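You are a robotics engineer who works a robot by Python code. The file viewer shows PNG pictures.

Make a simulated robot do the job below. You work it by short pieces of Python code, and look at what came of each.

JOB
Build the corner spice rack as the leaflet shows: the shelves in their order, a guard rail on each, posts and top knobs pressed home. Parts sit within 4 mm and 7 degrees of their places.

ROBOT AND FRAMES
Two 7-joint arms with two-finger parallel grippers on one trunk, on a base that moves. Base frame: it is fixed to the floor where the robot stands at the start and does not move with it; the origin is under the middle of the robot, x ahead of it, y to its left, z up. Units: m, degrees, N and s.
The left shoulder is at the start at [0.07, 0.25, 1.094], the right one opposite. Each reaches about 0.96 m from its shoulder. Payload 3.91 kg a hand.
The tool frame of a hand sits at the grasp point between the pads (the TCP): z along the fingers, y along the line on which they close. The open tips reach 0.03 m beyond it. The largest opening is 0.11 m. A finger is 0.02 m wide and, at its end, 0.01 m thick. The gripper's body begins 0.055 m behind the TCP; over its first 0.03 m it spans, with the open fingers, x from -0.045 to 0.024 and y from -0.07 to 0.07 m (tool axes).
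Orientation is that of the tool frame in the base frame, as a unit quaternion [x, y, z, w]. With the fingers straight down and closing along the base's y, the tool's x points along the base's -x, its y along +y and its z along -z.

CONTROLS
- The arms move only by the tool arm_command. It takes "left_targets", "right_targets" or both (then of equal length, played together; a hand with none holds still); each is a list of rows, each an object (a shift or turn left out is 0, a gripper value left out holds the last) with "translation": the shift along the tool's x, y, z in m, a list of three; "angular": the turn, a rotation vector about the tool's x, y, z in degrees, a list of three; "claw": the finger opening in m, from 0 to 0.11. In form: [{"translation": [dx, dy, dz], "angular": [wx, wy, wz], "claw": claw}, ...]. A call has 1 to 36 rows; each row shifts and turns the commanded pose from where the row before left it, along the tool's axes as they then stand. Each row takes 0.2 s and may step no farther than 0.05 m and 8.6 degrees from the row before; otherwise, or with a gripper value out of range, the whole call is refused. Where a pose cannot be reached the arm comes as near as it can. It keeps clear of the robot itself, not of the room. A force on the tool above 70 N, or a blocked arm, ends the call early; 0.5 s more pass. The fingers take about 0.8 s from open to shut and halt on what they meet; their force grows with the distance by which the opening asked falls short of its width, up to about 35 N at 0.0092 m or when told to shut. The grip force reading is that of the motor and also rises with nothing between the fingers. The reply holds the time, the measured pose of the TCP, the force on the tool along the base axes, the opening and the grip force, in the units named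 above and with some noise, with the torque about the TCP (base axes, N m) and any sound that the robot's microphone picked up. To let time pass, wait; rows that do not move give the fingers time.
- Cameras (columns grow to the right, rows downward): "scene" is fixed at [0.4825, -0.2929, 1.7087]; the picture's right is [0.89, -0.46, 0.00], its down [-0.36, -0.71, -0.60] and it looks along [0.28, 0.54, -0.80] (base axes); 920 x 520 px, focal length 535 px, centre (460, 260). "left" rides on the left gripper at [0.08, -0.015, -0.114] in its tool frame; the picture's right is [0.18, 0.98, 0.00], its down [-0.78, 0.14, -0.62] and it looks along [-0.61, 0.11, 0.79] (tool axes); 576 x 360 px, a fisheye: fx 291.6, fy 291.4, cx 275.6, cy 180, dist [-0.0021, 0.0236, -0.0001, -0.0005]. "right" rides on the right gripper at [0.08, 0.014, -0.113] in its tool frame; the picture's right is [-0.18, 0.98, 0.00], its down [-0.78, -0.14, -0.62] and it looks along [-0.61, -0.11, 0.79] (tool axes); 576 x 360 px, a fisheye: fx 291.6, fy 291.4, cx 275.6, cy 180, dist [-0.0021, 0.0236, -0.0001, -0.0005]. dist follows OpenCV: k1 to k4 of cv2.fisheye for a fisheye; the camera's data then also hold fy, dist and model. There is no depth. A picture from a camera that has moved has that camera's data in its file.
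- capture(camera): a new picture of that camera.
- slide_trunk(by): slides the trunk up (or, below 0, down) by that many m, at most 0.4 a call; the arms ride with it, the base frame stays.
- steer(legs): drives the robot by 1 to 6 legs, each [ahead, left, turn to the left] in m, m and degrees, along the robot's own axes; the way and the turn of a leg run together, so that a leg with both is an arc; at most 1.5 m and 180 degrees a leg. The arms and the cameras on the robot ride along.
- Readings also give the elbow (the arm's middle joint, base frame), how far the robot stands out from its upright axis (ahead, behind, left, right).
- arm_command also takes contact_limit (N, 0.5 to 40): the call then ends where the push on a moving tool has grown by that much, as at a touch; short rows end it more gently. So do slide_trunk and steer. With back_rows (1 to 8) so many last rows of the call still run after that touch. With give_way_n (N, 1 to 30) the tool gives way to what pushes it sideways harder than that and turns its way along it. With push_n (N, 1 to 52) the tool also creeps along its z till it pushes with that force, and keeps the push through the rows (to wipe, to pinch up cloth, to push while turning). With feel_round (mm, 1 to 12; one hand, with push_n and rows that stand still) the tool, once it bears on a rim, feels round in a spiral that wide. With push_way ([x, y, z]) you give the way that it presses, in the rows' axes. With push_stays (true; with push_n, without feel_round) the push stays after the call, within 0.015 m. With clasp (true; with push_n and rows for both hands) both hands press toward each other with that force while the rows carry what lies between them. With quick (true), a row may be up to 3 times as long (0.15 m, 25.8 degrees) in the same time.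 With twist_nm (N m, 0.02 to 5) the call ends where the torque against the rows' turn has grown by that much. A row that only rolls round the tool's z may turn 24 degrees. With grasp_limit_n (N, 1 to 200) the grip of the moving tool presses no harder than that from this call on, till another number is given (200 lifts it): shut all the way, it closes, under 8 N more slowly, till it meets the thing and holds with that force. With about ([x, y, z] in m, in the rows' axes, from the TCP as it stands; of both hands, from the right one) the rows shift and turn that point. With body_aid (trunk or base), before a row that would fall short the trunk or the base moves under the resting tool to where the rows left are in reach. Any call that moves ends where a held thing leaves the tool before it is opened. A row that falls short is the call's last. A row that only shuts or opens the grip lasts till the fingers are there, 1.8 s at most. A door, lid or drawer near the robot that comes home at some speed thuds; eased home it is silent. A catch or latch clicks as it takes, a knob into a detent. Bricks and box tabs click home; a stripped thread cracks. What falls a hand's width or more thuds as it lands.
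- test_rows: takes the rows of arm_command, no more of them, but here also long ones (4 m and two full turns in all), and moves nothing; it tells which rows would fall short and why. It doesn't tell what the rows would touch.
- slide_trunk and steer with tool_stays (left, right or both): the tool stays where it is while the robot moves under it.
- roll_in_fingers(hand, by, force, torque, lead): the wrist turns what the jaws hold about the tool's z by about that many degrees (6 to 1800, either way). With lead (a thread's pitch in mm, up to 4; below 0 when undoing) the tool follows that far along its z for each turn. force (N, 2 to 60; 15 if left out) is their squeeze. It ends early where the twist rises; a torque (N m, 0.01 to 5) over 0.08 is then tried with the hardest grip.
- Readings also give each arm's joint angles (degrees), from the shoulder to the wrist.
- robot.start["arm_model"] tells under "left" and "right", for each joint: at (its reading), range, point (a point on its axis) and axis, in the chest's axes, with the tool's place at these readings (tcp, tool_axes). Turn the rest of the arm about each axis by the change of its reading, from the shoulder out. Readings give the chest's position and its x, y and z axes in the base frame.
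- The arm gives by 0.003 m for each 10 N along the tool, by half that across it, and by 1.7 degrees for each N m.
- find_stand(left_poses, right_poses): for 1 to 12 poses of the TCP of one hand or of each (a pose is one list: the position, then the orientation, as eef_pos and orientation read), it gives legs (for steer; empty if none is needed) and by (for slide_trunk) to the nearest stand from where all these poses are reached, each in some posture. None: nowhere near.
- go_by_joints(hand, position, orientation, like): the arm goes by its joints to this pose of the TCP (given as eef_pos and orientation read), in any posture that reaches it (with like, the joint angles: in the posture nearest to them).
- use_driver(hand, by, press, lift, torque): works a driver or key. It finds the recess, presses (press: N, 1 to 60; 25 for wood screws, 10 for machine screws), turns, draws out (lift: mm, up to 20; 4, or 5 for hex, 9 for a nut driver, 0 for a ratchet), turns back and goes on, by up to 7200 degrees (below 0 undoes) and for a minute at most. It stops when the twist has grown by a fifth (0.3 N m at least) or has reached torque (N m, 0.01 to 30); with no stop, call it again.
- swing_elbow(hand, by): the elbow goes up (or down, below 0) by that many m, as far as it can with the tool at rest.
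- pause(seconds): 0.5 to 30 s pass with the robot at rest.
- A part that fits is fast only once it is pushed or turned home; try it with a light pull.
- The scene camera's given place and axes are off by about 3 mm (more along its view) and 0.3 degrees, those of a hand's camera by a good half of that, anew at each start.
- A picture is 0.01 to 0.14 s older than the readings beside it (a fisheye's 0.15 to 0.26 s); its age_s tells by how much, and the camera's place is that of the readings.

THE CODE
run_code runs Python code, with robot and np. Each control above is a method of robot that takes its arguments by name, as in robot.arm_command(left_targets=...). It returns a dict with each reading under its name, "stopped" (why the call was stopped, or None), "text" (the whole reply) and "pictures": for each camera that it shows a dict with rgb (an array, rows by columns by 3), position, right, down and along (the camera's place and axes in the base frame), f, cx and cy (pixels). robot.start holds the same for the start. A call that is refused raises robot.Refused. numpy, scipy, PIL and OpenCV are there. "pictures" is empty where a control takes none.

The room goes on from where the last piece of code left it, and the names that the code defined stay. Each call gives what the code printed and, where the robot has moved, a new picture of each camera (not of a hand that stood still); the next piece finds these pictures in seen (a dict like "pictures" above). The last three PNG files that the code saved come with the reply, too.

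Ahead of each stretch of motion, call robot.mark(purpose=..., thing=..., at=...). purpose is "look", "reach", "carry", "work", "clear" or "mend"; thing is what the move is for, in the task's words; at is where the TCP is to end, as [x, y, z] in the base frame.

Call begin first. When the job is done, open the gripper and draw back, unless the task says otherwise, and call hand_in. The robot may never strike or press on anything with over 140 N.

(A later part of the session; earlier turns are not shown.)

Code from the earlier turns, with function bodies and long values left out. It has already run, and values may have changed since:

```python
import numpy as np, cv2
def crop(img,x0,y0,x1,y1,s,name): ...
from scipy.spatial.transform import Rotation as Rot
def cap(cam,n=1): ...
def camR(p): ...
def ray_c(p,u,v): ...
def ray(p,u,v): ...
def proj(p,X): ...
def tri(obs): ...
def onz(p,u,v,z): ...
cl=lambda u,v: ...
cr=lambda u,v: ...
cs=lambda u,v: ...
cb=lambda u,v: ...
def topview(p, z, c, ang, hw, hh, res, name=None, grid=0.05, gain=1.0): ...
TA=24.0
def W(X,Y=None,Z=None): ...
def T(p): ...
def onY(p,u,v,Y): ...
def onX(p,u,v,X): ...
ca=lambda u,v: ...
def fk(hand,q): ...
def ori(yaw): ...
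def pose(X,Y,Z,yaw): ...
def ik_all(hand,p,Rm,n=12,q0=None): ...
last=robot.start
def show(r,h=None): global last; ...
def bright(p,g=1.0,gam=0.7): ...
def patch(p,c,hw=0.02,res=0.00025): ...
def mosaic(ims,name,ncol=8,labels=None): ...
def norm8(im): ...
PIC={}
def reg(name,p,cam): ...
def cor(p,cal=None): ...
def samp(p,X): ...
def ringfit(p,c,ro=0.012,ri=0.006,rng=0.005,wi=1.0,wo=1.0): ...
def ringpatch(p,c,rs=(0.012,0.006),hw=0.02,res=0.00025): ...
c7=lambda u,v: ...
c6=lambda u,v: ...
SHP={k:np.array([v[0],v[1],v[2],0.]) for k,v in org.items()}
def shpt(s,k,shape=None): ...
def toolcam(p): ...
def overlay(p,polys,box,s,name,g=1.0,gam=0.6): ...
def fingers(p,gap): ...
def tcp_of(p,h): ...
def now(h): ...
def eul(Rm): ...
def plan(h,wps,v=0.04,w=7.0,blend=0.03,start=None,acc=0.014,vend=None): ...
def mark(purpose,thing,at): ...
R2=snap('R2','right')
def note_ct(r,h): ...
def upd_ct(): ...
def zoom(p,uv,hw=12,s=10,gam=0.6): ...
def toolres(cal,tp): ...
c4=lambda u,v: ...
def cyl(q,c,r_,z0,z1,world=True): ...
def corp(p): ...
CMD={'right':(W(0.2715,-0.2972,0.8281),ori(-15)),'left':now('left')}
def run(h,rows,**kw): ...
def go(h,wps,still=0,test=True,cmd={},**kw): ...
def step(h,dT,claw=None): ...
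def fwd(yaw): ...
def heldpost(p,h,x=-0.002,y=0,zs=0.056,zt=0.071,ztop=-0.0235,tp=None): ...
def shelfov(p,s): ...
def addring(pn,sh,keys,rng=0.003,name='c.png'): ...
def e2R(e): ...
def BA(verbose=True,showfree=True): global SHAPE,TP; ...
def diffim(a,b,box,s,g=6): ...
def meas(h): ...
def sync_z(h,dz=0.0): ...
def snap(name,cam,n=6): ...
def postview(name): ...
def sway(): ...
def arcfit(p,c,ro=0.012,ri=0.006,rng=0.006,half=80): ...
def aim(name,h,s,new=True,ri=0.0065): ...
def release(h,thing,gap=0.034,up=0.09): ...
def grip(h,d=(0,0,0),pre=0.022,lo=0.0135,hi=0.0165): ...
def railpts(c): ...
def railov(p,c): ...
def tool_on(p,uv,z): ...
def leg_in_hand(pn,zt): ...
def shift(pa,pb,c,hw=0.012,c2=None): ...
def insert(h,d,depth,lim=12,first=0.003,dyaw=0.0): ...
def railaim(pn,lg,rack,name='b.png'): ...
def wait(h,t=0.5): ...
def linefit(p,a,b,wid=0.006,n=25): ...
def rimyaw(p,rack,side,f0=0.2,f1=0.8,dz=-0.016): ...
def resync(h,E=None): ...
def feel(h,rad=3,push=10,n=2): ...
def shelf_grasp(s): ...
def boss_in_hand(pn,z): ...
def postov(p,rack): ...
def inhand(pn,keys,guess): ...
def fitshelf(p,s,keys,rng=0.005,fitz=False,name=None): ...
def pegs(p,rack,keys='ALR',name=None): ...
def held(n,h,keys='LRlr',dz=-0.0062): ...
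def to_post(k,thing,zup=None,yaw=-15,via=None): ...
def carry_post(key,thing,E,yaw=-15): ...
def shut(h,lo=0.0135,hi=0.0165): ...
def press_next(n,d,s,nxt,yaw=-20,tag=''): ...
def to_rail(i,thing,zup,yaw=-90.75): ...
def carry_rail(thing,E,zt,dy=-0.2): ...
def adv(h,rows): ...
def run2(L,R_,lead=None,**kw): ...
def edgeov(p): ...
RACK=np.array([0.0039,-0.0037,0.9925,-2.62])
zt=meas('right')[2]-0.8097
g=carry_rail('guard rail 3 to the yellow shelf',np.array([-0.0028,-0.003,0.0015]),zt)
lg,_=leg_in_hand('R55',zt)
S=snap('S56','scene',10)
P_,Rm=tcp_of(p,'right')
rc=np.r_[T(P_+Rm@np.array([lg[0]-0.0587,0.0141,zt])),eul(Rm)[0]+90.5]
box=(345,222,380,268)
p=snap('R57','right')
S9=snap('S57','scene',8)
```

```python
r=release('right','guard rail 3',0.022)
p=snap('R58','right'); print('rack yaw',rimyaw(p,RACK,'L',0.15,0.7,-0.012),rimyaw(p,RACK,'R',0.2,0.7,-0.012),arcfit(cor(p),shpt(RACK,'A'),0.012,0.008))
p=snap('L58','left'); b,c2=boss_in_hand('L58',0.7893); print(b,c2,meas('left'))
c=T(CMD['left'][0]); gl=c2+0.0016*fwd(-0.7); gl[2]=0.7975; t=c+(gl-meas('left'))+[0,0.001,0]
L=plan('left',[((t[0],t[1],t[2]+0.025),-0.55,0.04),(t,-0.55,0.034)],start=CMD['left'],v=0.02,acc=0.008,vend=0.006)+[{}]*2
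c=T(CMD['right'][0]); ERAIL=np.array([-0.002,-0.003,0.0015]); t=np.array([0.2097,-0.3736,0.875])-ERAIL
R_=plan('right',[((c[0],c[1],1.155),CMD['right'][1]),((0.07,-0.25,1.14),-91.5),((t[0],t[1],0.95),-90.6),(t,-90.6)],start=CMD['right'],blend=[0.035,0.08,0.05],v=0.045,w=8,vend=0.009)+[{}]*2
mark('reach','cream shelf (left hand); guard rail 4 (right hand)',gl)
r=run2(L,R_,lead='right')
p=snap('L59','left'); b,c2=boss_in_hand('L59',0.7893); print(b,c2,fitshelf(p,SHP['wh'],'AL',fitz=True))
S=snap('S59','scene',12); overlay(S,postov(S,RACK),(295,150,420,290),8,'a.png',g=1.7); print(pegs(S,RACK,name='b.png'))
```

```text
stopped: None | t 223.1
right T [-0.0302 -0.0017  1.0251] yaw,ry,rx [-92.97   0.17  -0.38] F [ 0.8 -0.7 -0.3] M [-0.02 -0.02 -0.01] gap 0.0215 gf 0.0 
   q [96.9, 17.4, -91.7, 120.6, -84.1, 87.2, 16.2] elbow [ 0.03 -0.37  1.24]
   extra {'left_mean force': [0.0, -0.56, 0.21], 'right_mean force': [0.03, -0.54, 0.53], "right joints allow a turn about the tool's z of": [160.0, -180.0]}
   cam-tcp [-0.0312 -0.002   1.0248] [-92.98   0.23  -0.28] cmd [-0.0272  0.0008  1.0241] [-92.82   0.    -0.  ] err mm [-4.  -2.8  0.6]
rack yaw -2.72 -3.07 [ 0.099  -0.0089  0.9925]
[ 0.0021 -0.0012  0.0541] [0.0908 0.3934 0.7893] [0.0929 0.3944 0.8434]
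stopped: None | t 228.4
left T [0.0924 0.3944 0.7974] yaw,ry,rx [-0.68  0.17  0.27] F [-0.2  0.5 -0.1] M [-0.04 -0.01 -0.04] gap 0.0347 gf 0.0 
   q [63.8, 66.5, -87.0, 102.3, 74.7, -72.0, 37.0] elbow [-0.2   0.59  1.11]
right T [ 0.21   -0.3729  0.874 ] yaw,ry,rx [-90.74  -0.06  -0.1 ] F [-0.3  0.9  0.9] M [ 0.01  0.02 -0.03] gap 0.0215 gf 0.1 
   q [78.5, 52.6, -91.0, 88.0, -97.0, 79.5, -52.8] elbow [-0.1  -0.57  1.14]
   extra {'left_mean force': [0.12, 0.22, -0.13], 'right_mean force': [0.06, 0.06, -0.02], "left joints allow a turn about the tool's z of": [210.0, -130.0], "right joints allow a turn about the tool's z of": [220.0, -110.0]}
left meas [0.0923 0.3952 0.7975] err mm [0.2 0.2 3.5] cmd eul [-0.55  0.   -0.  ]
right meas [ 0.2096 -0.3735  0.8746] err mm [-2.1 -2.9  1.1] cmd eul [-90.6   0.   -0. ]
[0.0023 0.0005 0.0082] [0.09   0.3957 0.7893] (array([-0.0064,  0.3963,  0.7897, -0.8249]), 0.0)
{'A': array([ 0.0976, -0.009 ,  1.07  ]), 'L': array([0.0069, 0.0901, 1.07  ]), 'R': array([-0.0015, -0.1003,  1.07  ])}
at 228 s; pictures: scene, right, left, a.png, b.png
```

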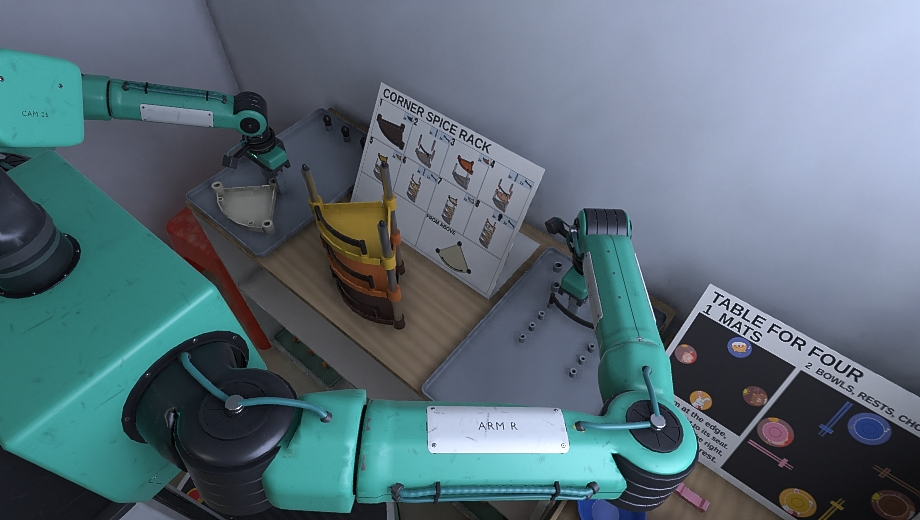

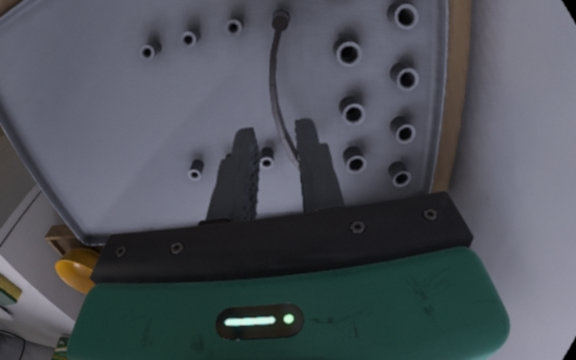

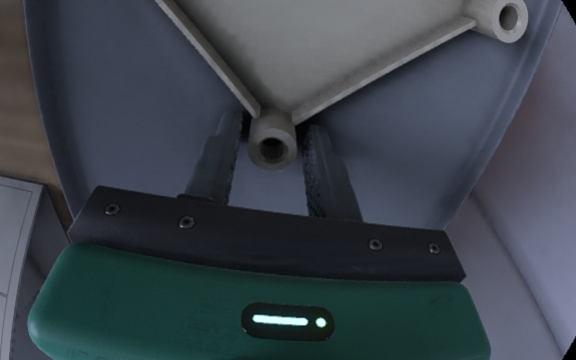

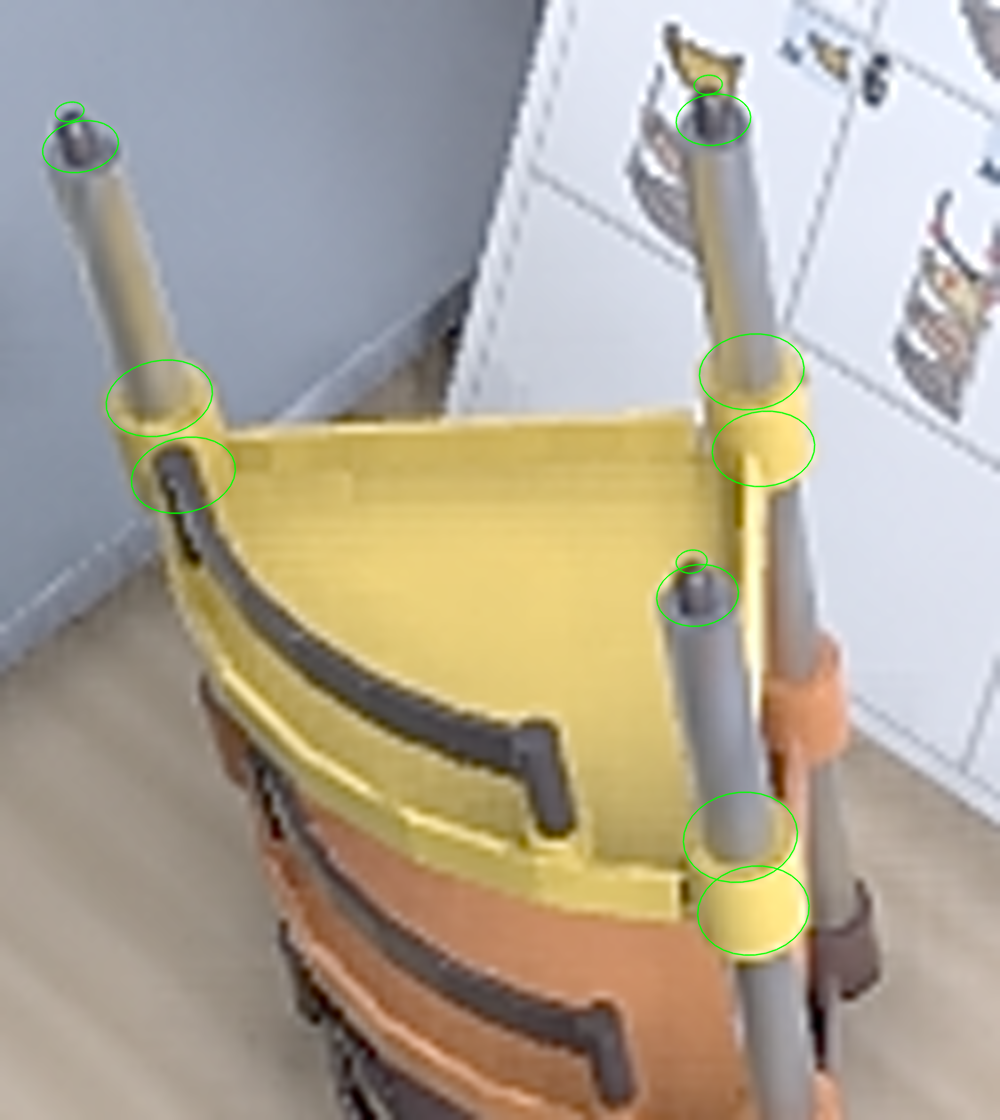

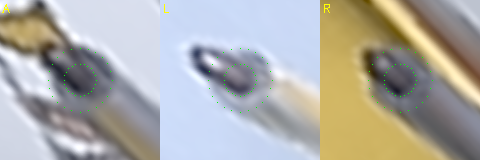

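```python
RACK=np.array([0.0033,-0.0042,0.9925,-2.65])
shut('left',0.021,0.026)
p=snap('L60','left'); dzs=0.7893-meas('left')[2]; f_=fitshelf(p,SHP['wh'],'AL',fitz=True); print(dzs,f_,eul(tcp_of(p,'left')[1]),boss_in_hand('L60',0.7893))
a=shpt(RACK,'A'); g=a+0.002*fwd(RACK[3]); g[2]=1.121
E=np.array([-0.0007,-0.002,0.0025]); t=g-E; c=T(CMD['left'][0]); Rt=Rot.from_euler('z',RACK[3]+0.8,degrees=True).as_matrix()@CMD['left'][1]
mark('carry','cream shelf onto the three posts',(g[0],g[1],1.104))
r=go('left',[((c[0],c[1],0.90),CMD['left'][1]),((0.097,0.33,1.165),Rt),((t[0],t[1],1.157),Rt),(t,Rt)],blend=[0.06,0.09,0.03],still=2,v=0.036,acc=0.01,vend=0.006)
a,b=held('61','left',dz=dzs)
overlay(PIC['S61'],postov(PIC['S61'],RACK),(275,110,420,290),6,'a.png',g=1.7);
```

```text
stopped: None | t 228.9
left T [0.092  0.3947 0.7975] yaw,ry,rx [-0.57  0.31  0.19] F [ 0.3 -0.7 -0.7] M [0.07 0.   0.04] gap 0.0222 gf 35.2 
   q [63.8, 66.5, -87.0, 102.3, 74.8, -71.9, 37.0] elbow [-0.2   0.59  1.11]
   extra {'left_mean force': [0.36, -0.12, -0.21], 'right_mean force': [0.15, 0.0, -0.12], "left joints allow a turn about the tool's z of": [210.0, -130.0]}
   cam-tcp [0.0917 0.3961 0.7977] [-0.73  0.2   0.17] cmd [0.0921 0.395  0.7941] [-0.55  0.   -0.  ] err mm [-0.4  1.2  3.6]
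grasp at [0.0919 0.3954 0.7976]
-0.008307698881209191 (array([-0.0068,  0.3969,  0.79  , -0.4281]), 0.0) [-0.6508  0.2544  0.1777] (array([0.0023, 0.0005, 0.0083]), array([0.0895, 0.396 , 0.7893]))
stopped: None | t 235.2
left T [ 0.0993 -0.0091  1.1204] yaw,ry,rx [-2.8   0.17  0.28] F [-0.6  0.6 -1.3] M [ 0.01 -0.1  -0.01] gap 0.0222 gf 35.3 
   q [103.1, 19.9, -87.2, 99.9, 103.3, -95.1, 77.8] elbow [0.02 0.35 1.28]
   extra {'left_mean force': [-0.22, 0.16, -1.13], 'right_mean force': [-0.13, 0.05, 0.16], "left joints allow a turn about the tool's z of": [250.0, -130.0]}
   cam-tcp [ 0.1003 -0.0095  1.1197] [-2.69  0.1   0.3 ] cmd [ 0.1014 -0.0067  1.1185] [-2.4  0.  -0. ] err mm [-1.1 -2.7  1.2]
hand (array([ 0.0017, -0.0042,  1.1118, -2.4182]), 0.35) scene (array([ 0.0011, -0.0067,  1.1118, -2.1978]), 0.21) move mm [ 1.6  -0.03 -0.23] [ 2.17  2.53 -0.45]
at 235 s; pictures: scene, left, b.png, a.png
```

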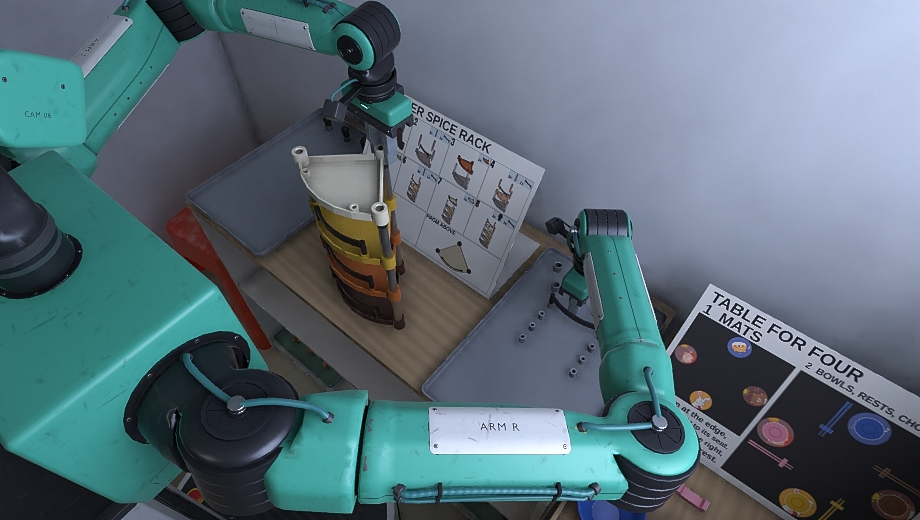

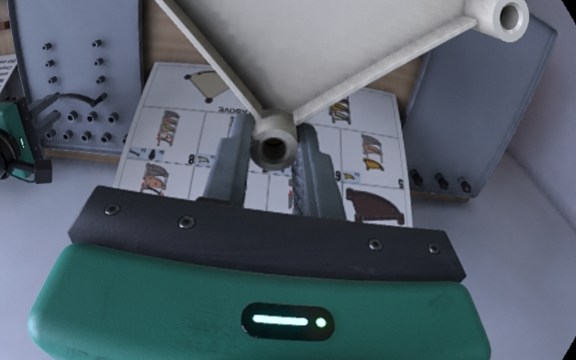

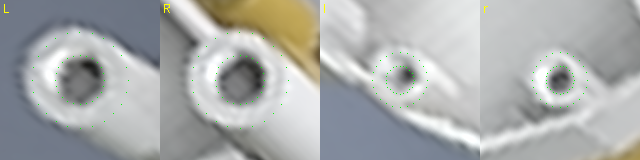

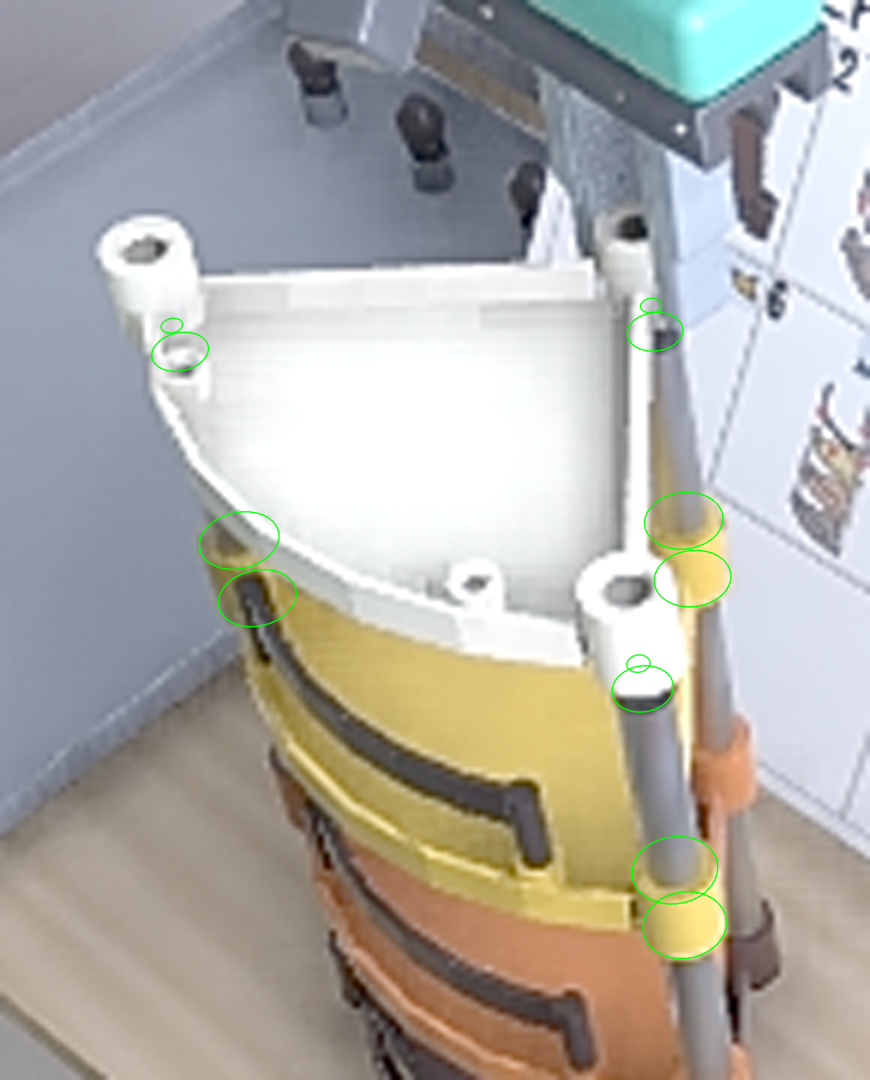

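```python
r=insert('left',(0.0012,0.0009),0.026,lim=8,first=0.0015,dyaw=-0.3)
a,b=held('62','left',dz=dzs)
overlay(PIC['S62'],[],(275,110,420,290),6,'a.png',g=1.3);
mosaic([topview(cor(PIC[n]),0.79,W(0.335,0.385,0),TA,0.11,0.06,0.00035,gain=2.5,grid=0.02) for n in ['L44','L1','S59','R35','R6','L47']],'b.png',2)
```

```text
stopped: stopped in row 8 (left hand): the force on the tool changed by as much as was asked; the commanded pose now lies on the row's line, as far along as the tool got | t 237.2
left T [ 0.1008 -0.0084  1.103 ] yaw,ry,rx [-2.91  0.42  0.22] F [-0.2 -0.   0. ] M [-0.03 -0.03 -0.06] gap 0.0222 gf 34.8 
   q [101.6, 20.1, -87.8, 100.4, 101.8, -94.2, 77.7] elbow [0.02 0.35 1.27]
   extra {"left joints allow a turn about the tool's z of": [250.0, -130.0], 'stopped in row 8 (left hand)': "the force on the tool changed by as much as was asked; the commanded pose now lies on the row's line, as far along as the tool got"}
   cam-tcp [ 0.1019 -0.0065  1.1034] [-2.88  0.23  0.19] cmd [ 0.1026 -0.0058  1.0925] [-2.7  0.  -0. ] err mm [-0.7 -0.7 10.9]
HEARD None at [ 0.1013 -0.0075  1.1032]
hand (array([ 0.0034, -0.002 ,  1.0949, -2.581 ]), 0.48) scene (array([ 0.0029, -0.0046,  1.0949, -2.5074]), 0.19) move mm [-0.07 -2.24 -0.07] [ 0.37  0.41 -0.14]
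at 237 s; pictures: scene, left, a.png, b.png
```

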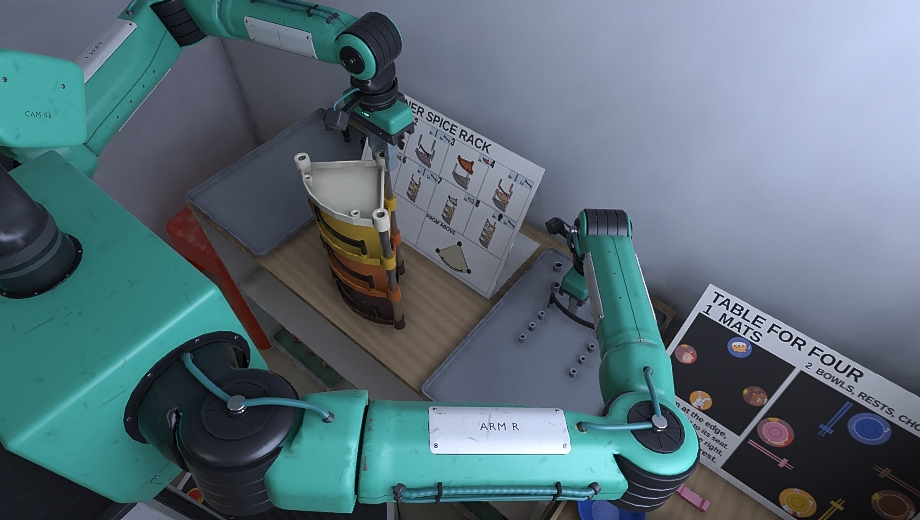

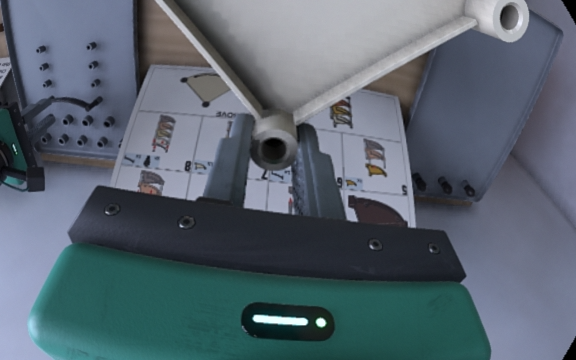

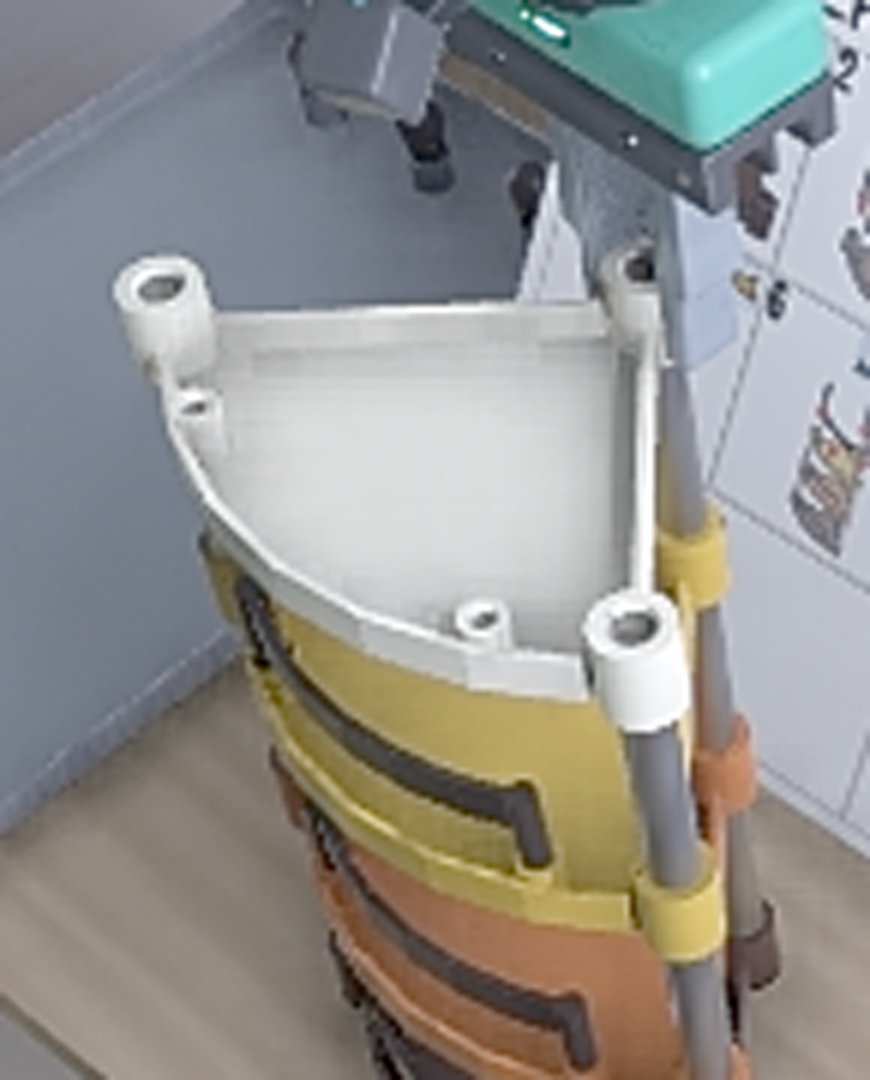

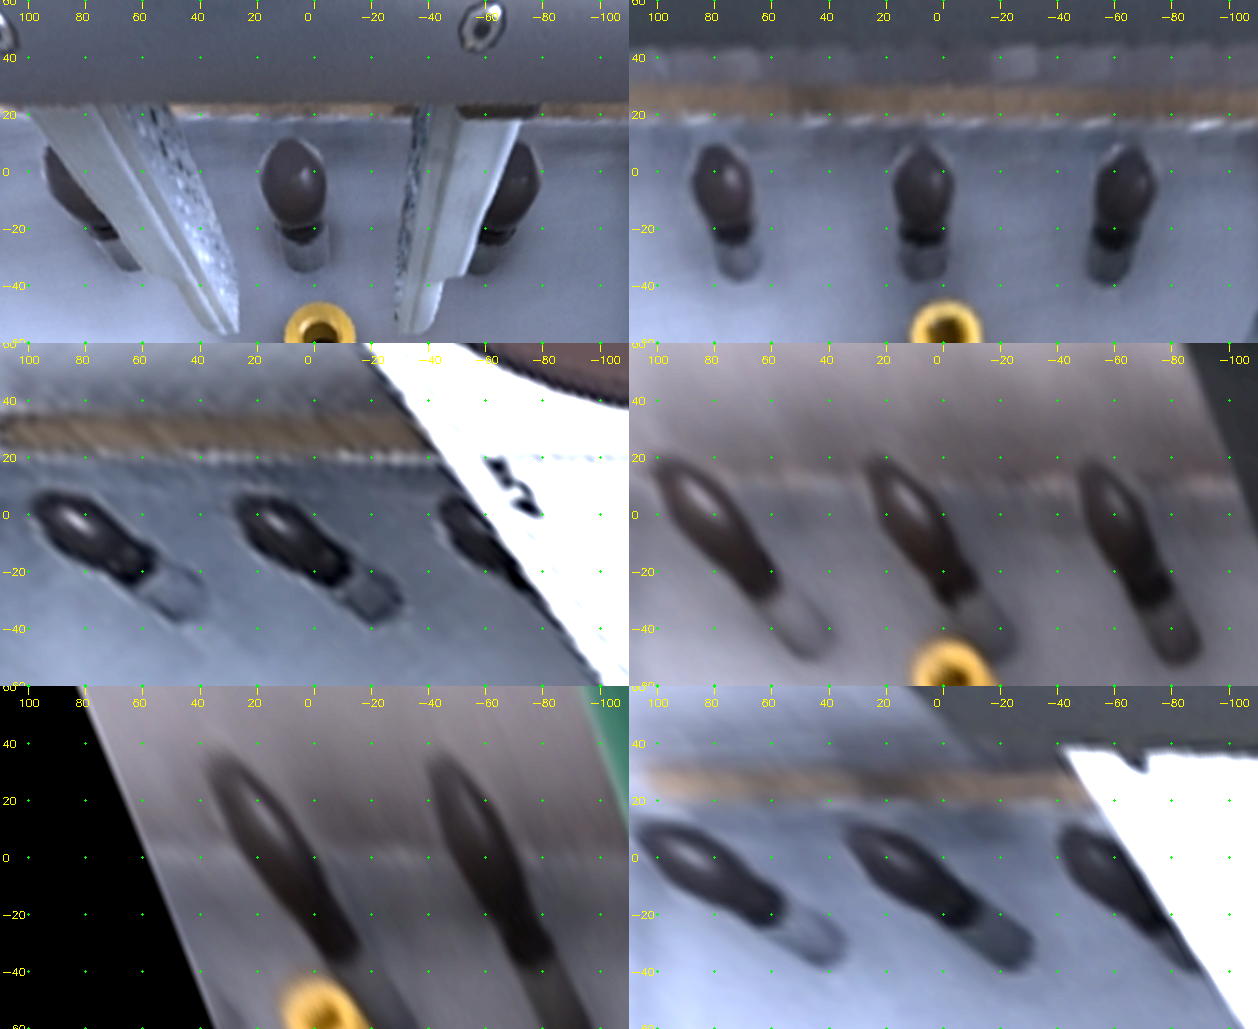

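```python
def tv2uv(n,col,row,u,v): 
    c=np.array([0.335+(171.5-(v-343*row))*0.00035,0.385+(314.5-(u-629*col))*0.00035,0.79]); q=corp(PIC[n]); return (q,proj(cor(PIC[n]),W(c)))
K=[[tv2uv('L1',1,0,723,187),tv2uv('S59',0,1,82,525),tv2uv('R35',1,1,710,516),tv2uv('L47',1,2,698,865)],
   [tv2uv('L44',0,0,294,187),tv2uv('L1',1,0,923,188),tv2uv('S59',0,1,283,529),tv2uv('R35',1,1,912,520),tv2uv('L47',1,2,900,867)],
   [tv2uv('L1',1,0,1125,189),tv2uv('R35',1,1,1117,523)]]
KN=[]
for o in K:
    X,e=tri(o); print(T(X),e); KN.append(T(X))
def sideview(p,c,res=0.0001,hw=0.02,z0=0.755,z1=0.82):
    q=corp(p); d=c-T(q['position']); d[2]=0; d/=np.linalg.norm(d); l=np.array([d[1],-d[0],0])
    uu,zz=np.meshgrid(np.arange(-hw,hw,res),np.arange(z1,z0,-res)); X=c*[1,1,0]+uu[...,None]*l+zz[...,None]*[0,0,1]
    uv=(proj(q,W(X))-0.5).astype(np.float32); im=norm8(cv2.remap(p['f32'],uv[...,0],uv[...,1],cv2.INTER_CUBIC))
    for z in np.arange(0.76,0.82,0.01): y=int((z1-z)/res); cv2.line(im,(0,y),(15,y),(255,0,0)); cv2.putText(im,'%.2f'%z,(17,y+4),0,0.4,(255,0,0))
    return im
mosaic([sideview(PIC['R7'],KN[2]),sideview(PIC['R6'],KN[2]),sideview(PIC['L44'],KN[1])],'a.png')
crop(bright(R2),520,5,570,50,14,'b.png')
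```

```text
[0.3259 0.46   0.7963] [array([-0.25,  0.64]), array([-0.34,  0.06]), array([ 0.27, -0.04]), array([-0.42, -0.3 ])]
[0.3254 0.3912 0.7958] [array([-0.4 ,  0.31]), array([-0.03,  0.38]), array([-0.34, -0.1 ]), array([0.21, 0.03]), array([-0.47, -0.45])]
[0.3252 0.321  0.7948] [array([-0.05,  0.07]), array([ 0.01, -0.08])]
at 237 s; pictures: a.png, b.png
```

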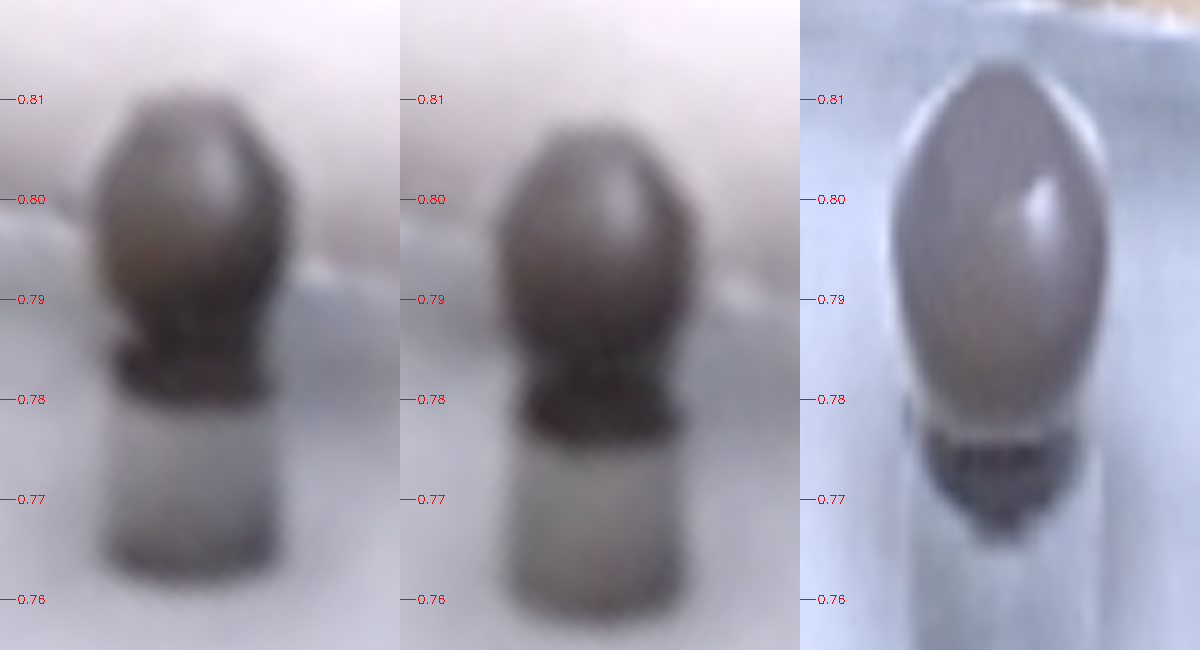

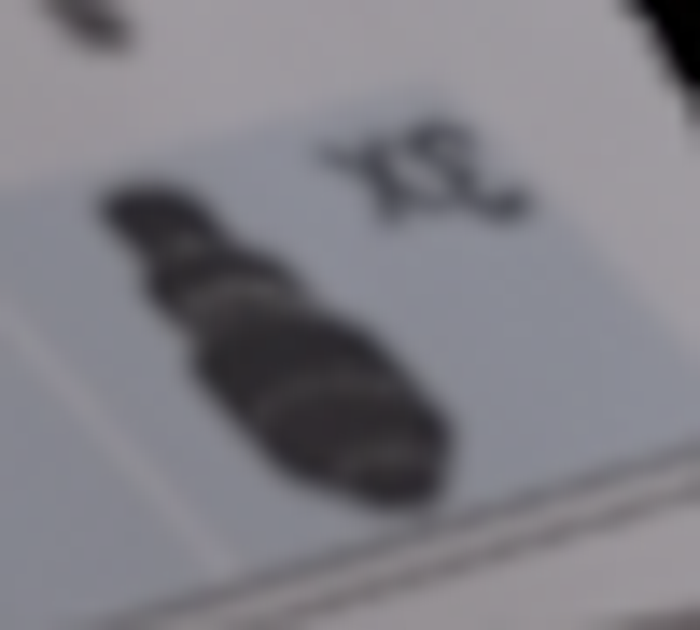

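```python
release('left','cream shelf',0.042,0.06)
KN=[np.array([0.326,0.4606,0.796]),np.array([0.3256,0.3908,0.796]),np.array([0.3252,0.321,0.796])]
EK=np.array([-0.001,-0.0007,0.003])
def to_knob(i,zup):
    c=T(CMD['left'][0]); g=np.r_[KN[i][:2],0.8155]; t=g-EK
    mark('reach','top knob %d'%(i+1),g)
    return go('left',[((c[0],c[1],zup),CMD['left'][1]),((0.17,max(0.33,t[1]-0.1),zup-0.02),0,0.04),((t[0],t[1],0.92),0),(t,0)],blend=[0.03,0.1,0.05],still=2,v=0.045,vend=0.008)
r=to_knob(0,1.17)
def knobview(name,h='left',zc=None):
    p=snap(name,h); q=toolcam(p); z=(meas(h)[2]-0.796) if zc is None else zc
    pl=cyl(q,(0,0),0.010,z,z,False)[:1]+cyl(q,(0,0),0.008,z+0.017,z,False)[:1]+[proj(q,np.array([0,0,z-0.013]))]
    if zc is None: pl+=cyl(q,(0,0),0.009,z+0.0325,z,False)[:1]
    return [overlay(p,pl,(225,90,320,175),7,None,g=2.5),overlay(p,[],(225,90,320,175),7,None,g=2.5)]
mosaic(knobview('L63'),'a.png'); print(meas('left'))
S=snap('S63','scene',12); RACK[2]=1.0955; print(fitshelf(S,RACK,'ALRlr',name='b.png'))
```

```text
stopped: None | t 237.8
left T [ 0.0998 -0.0085  1.1032] yaw,ry,rx [-2.91  0.42  0.22] F [-0.4  0.2  0.2] M [ 0.01 -0.    0.  ] gap 0.0417 gf 0.0 
   q [101.6, 20.1, -87.8, 100.5, 101.9, -94.2, 77.8] elbow [0.01 0.36 1.27]
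   extra {'left_mean force': [0.08, 0.31, 0.05], 'right_mean force': [-0.05, 0.05, -0.44], "left joints allow a turn about the tool's z of": [250.0, -130.0]}
   cam-tcp [ 0.1    -0.0087  1.1027] [-2.92  0.3   0.17] cmd [ 0.1026 -0.0058  1.1012] [-2.7  0.  -0. ] err mm [-2.7 -2.9  1.5]
stopped: None | t 243.9
left T [0.3295 0.457  0.8171] yaw,ry,rx [-0.35 -0.03  0.7 ] F [-1.3 -0.3 -0.2] M [ 0.   -0.02 -0.01] gap 0.0417 gf 0.0 
   q [76.0, 36.0, -91.8, 39.0, 90.0, -74.7, 2.4] elbow [-0.03  0.45  1.11]
   extra {'left_mean force': [0.26, 0.17, 0.02], 'right_mean force': [0.13, -0.13, -0.11], "left joints allow a turn about the tool's z of": [170.0, -170.0]}
   cam-tcp [0.3287 0.4569 0.8172] [-0.53 -0.09  0.56] cmd [0.327  0.4613 0.8125] [-0.  0.  0.] err mm [ 1.7 -4.4  4.7]
[0.3291 0.457  0.8171]
(array([ 0.0031, -0.0049,  1.0955, -2.5523]), 0.09)
at 244 s; pictures: scene, left, a.png, b.png
```

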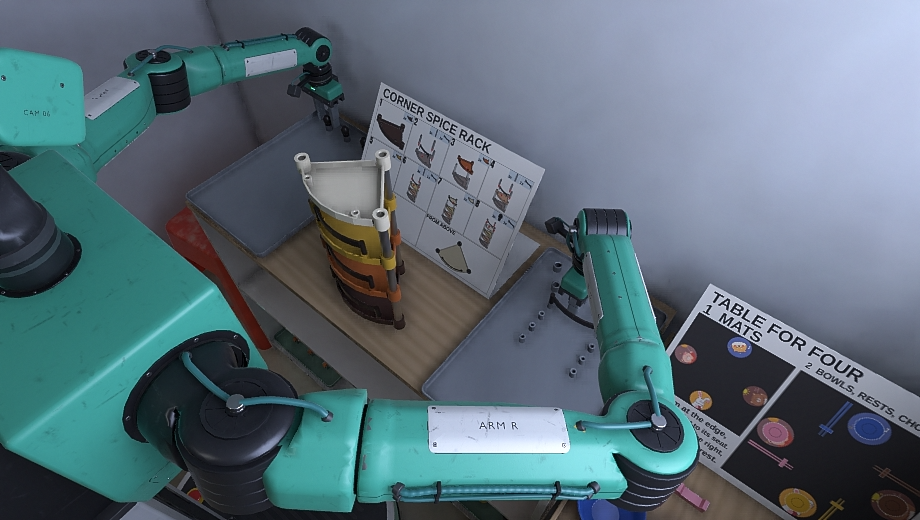

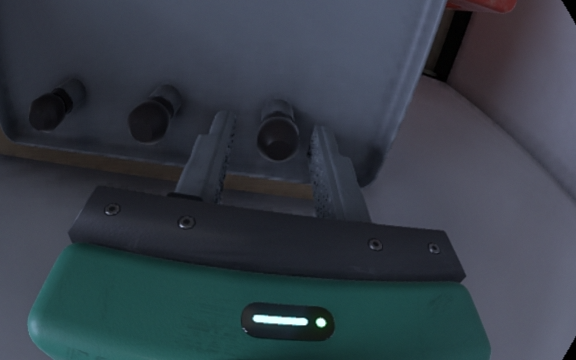

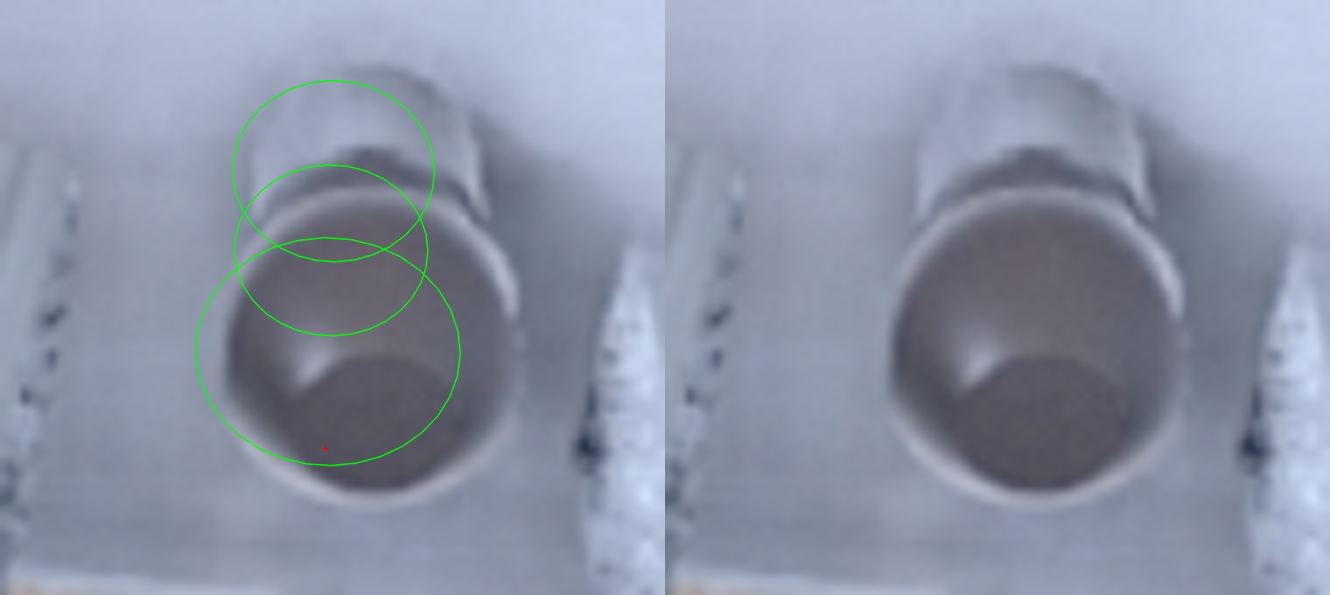

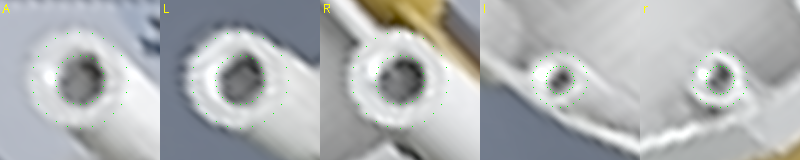

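```python
RACK=np.array([0.0032,-0.0046,1.0955,-2.55])
r=run('left',[{'translation':[0.0012,0.0018,0.001],'claw':0.034},{'translation':[0.0007,0.001,0.0007],'claw':0.028},{'claw':0.0}])
assert 0.017<last['left_finger_gap']<0.024
zc=meas('left')[2]-0.796; print(meas('left'),zc); ims=knobview('L64')
def carry_knob(key,thing,E,zc):
    s=shpt(RACK,key); t=np.r_[s[:2],s[2]+zc+0.031+0.012]-E; c=T(CMD['left'][0]); zu=t[2]+0.035
    mark('carry',thing,(s[0],s[1],s[2]+zc+0.017))
    go('left',[((c[0],c[1],0.90),CMD['left'][1]),((0.15,0.31,zu+0.005),0),((t[0],t[1],zu),0),(t,0)],blend=[0.055,0.09,0.03],still=2,v=0.042,acc=0.011,vend=0.007)
    return s
s=carry_knob('R','top knob 1 to the right socket of the cream shelf',np.array([-0.002,-0.001,0.0015]),zc)
def aimk(name,s,zc):
    ims=knobview(name,zc=zc); p=PIC[name]; q=cor(p); c=arcfit(q,s,ri=0.0065,half=70); P_,Rm=tcp_of(p,'left'); ax=T(P_+Rm[:,2]*0.045)
    print(name,'socket',c,'expected',s,'axis',ax,'move mm',np.round((c-ax)[:2]*1e3,1))
    tc=toolcam(p)
    return overlay(p,cyl(q,c,0.012,c[2],c[2])+cyl(q,c,0.0065,c[2],c[2])+cyl(tc,(0,0),0.010,zc,zc,False)[:1]+cyl(tc,(0,0),0.008,zc+0.017,zc,False)[:1],(225,75,320,160),7,None,g=1.3),ims
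im,ims2=aimk('L65',s,zc); mosaic([ims[0],im,ims2[0],ims2[1]],'a.png',2); print(fitshelf(PIC['L65'],RACK,'Llr',fitz=True,name='b.png'))
```

```text
stopped: None | t 244.9
left T [0.3257 0.461  0.815 ] yaw,ry,rx [-0.35  0.1   0.61] F [ 0.8 -0.7  0.1] M [-0.02 -0.   -0.01] gap 0.0205 gf 35.1 
   q [75.7, 36.5, -91.6, 39.4, 90.0, -74.6, 2.3] elbow [-0.03  0.46  1.11]
   extra {"left joints allow a turn about the tool's z of": [170.0, -170.0]}
   cam-tcp [0.3262 0.4615 0.8143] [-0.51  0.13  0.52] cmd [0.3251 0.4641 0.8108] [-0.  0.  0.] err mm [ 1.1 -2.6  3.5]
[0.3259 0.4612 0.8146] 0.018648122833808012
stopped: None | t 251.6
left T [-0.0012 -0.1008  1.1573] yaw,ry,rx [-0.46  0.26  0.41] F [-0.1 -0.2  0.3] M [-0.02 -0.02  0.02] gap 0.0205 gf 34.6 
   q [111.8, 8.0, -87.1, 103.3, 112.4, -90.9, 95.2] elbow [0.01 0.27 1.34]
   extra {'left_mean force': [0.19, -0.14, -0.39], 'right_mean force': [-0.04, 0.02, -0.26], "left joints allow a turn about the tool's z of": [270.0, -110.0]}
   cam-tcp [-0.0008 -0.1007  1.1572] [-0.45  0.24  0.4 ] cmd [ 0.0009 -0.099   1.1556] [ 0.  0. -0.] err mm [-1.7 -1.6  1.6]
L65 socket [-0.0005 -0.0981  1.0955] expected [-0.0011 -0.1     1.0955] axis [-0.0012 -0.1004  1.1123] move mm [0.6 2.3]
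(array([ 0.0035, -0.0027,  1.0957, -2.5612]), 0.06)
at 252 s; pictures: scene, left, a.png, b.png
```

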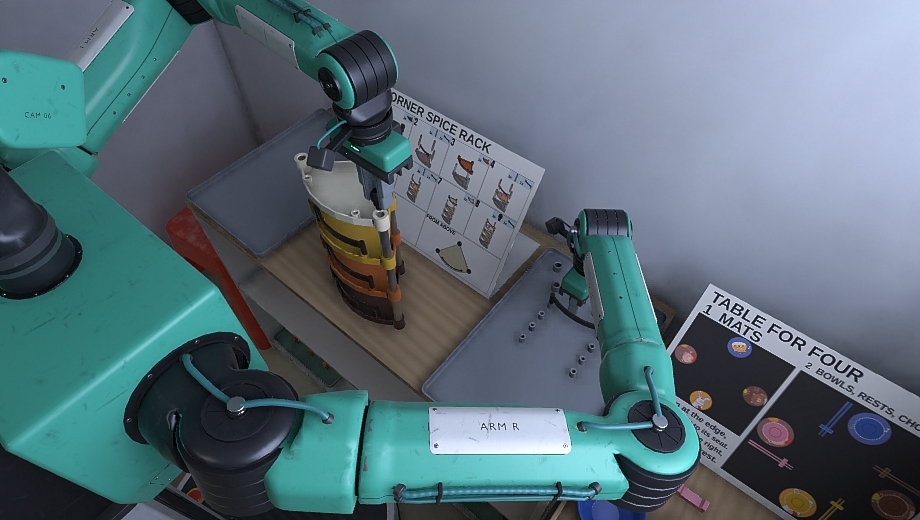

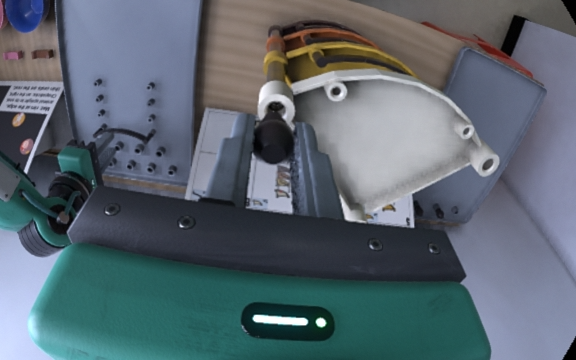

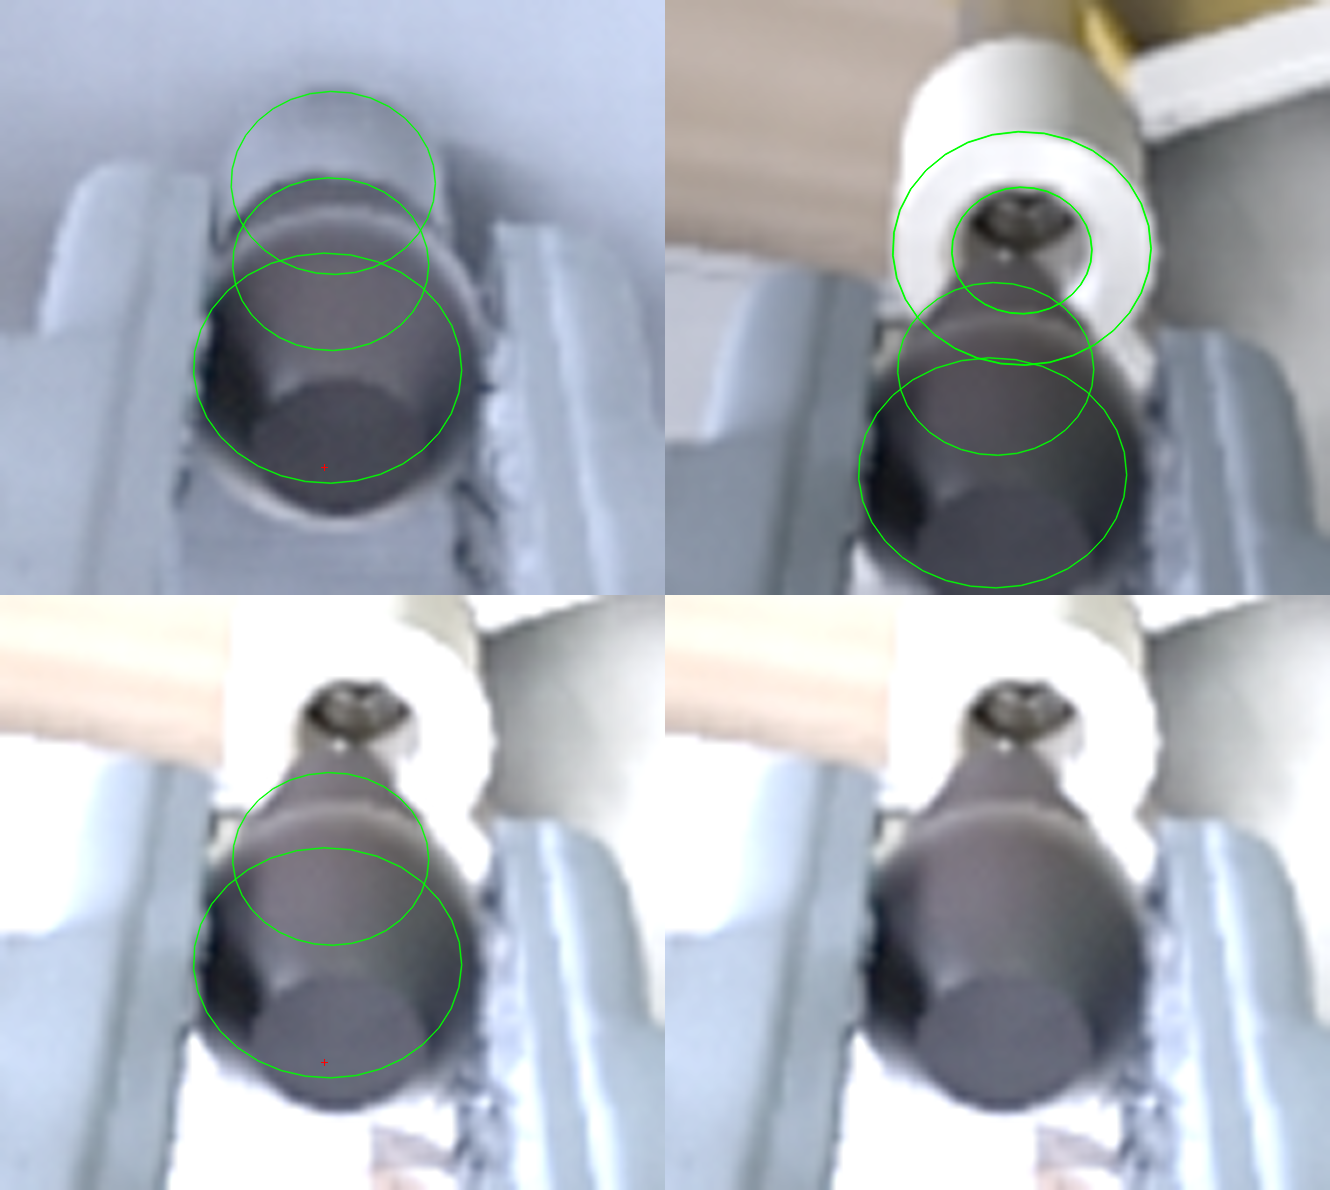

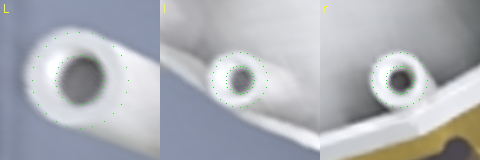

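```python
def press_knob(n,d,s,zc,nxt):
    mark('work','press top knob %d home'%n,(s[0],s[1],s[2]+zc+0.017))
    r=insert('left',d,meas('left')[2]-(s[2]+zc+0.017)+0.010)
    e=meas('left')[2]-(s[2]+zc+0.017); print('above seat mm',round(e*1e3,1))
    ims=knobview('Lp%d'%n,zc=zc); S=snap('Sp%d'%n,'scene',6); u,v=proj(cor(S),W(s)).astype(int)
    overlay(S,[],(u-30,v-40,u+30,v+30),10,'b.png',g=1.3)
    ims=[overlay(PIC['Lp%d'%n],[],(225,90,320,175),7,None,g=1.3)]
    ok=r.get('heard')=='snap' and abs(e)<0.003
    if ok and nxt is not None:
        release('left','top knob %d'%n,0.04,0.05)
        to_knob(nxt,1.195); ims.append(knobview('Lg%d'%(n+1))[0]); print(meas('left'))
    mosaic(ims,'a.png'); return ok
EK=np.array([0.0015,-0.0036,0.0042])
print(press_knob(1,(0.0005,0.0013),s,zc,1))
```

```text
stopped: stopped in row 10 (left hand): the force on the tool changed by as much as was asked; the commanded pose now lies on the row's line, as far along as the tool got | t 254.2
left T [-0.0007 -0.0999  1.131 ] yaw,ry,rx [-0.35  0.02  0.47] F [0.3 1.9 0.2] M [-0.01 -0.01  0.01] gap 0.0205 gf 34.6 
   q [110.5, 8.0, -89.4, 104.9, 110.3, -88.6, 95.9] elbow [0.01 0.27 1.33]
   extra {"left joints allow a turn about the tool's z of": [270.0, -110.0], 'heard': 'snap', 'stopped in row 10 (left hand)': "the force on the tool changed by as much as was asked; the commanded pose now lies on the row's line, as far along as the tool got"}
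   cam-tcp [-0.0016 -0.0998  1.1299] [-0.32 -0.03  0.58] cmd [ 0.0014 -0.0977  1.1195] [ 0.  0. -0.] err mm [-3.  -2.  10.4]
HEARD snap at [-0.0011 -0.0998  1.1304]
above seat mm -0.7
stopped: None | t 254.8
left T [-0.001  -0.1001  1.1307] yaw,ry,rx [-0.35 -0.01  0.58] F [-0.7 -0.   0.8] M [ 0.01  0.05 -0.02] gap 0.0407 gf 0.0 
   q [110.5, 8.0, -89.4, 105.0, 110.3, -88.6, 96.0] elbow [0.01 0.27 1.33]
   extra {'left_mean force': [-0.01, 0.59, 0.01], 'right_mean force': [0.02, 0.02, -0.35], "left joints allow a turn about the tool's z of": [270.0, -110.0]}
   cam-tcp [-0.0018 -0.1     1.1296] [-0.33 -0.    0.6 ] cmd [ 0.0014 -0.0977  1.1284] [ 0.  0. -0.] err mm [-3.2 -2.2  1.2]
stopped: None | t 260.9
left T [0.3239 0.3924 0.8166] yaw,ry,rx [-0.35  0.04  0.36] F [0.2 0.4 0.3] M [0.01 0.01 0.05] gap 0.0407 gf 0.0 
   q [77.3, 35.9, -95.3, 48.8, 90.2, -73.4, 12.7] elbow [-0.03  0.45  1.11]
   extra {'left_mean force': [-0.1, 0.14, 0.25], 'right_mean force': [-0.05, 0.11, 0.0], "left joints allow a turn about the tool's z of": [180.0, -160.0]}
   cam-tcp [0.3243 0.3929 0.8161] [-0.43 -0.05  0.32] cmd [0.3241 0.3944 0.8113] [ 0.  0. -0.] err mm [ 0.2 -1.5  4.8]
[0.3241 0.3926 0.8164]
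True
at 261 s; pictures: scene, left, b.png, a.png
```

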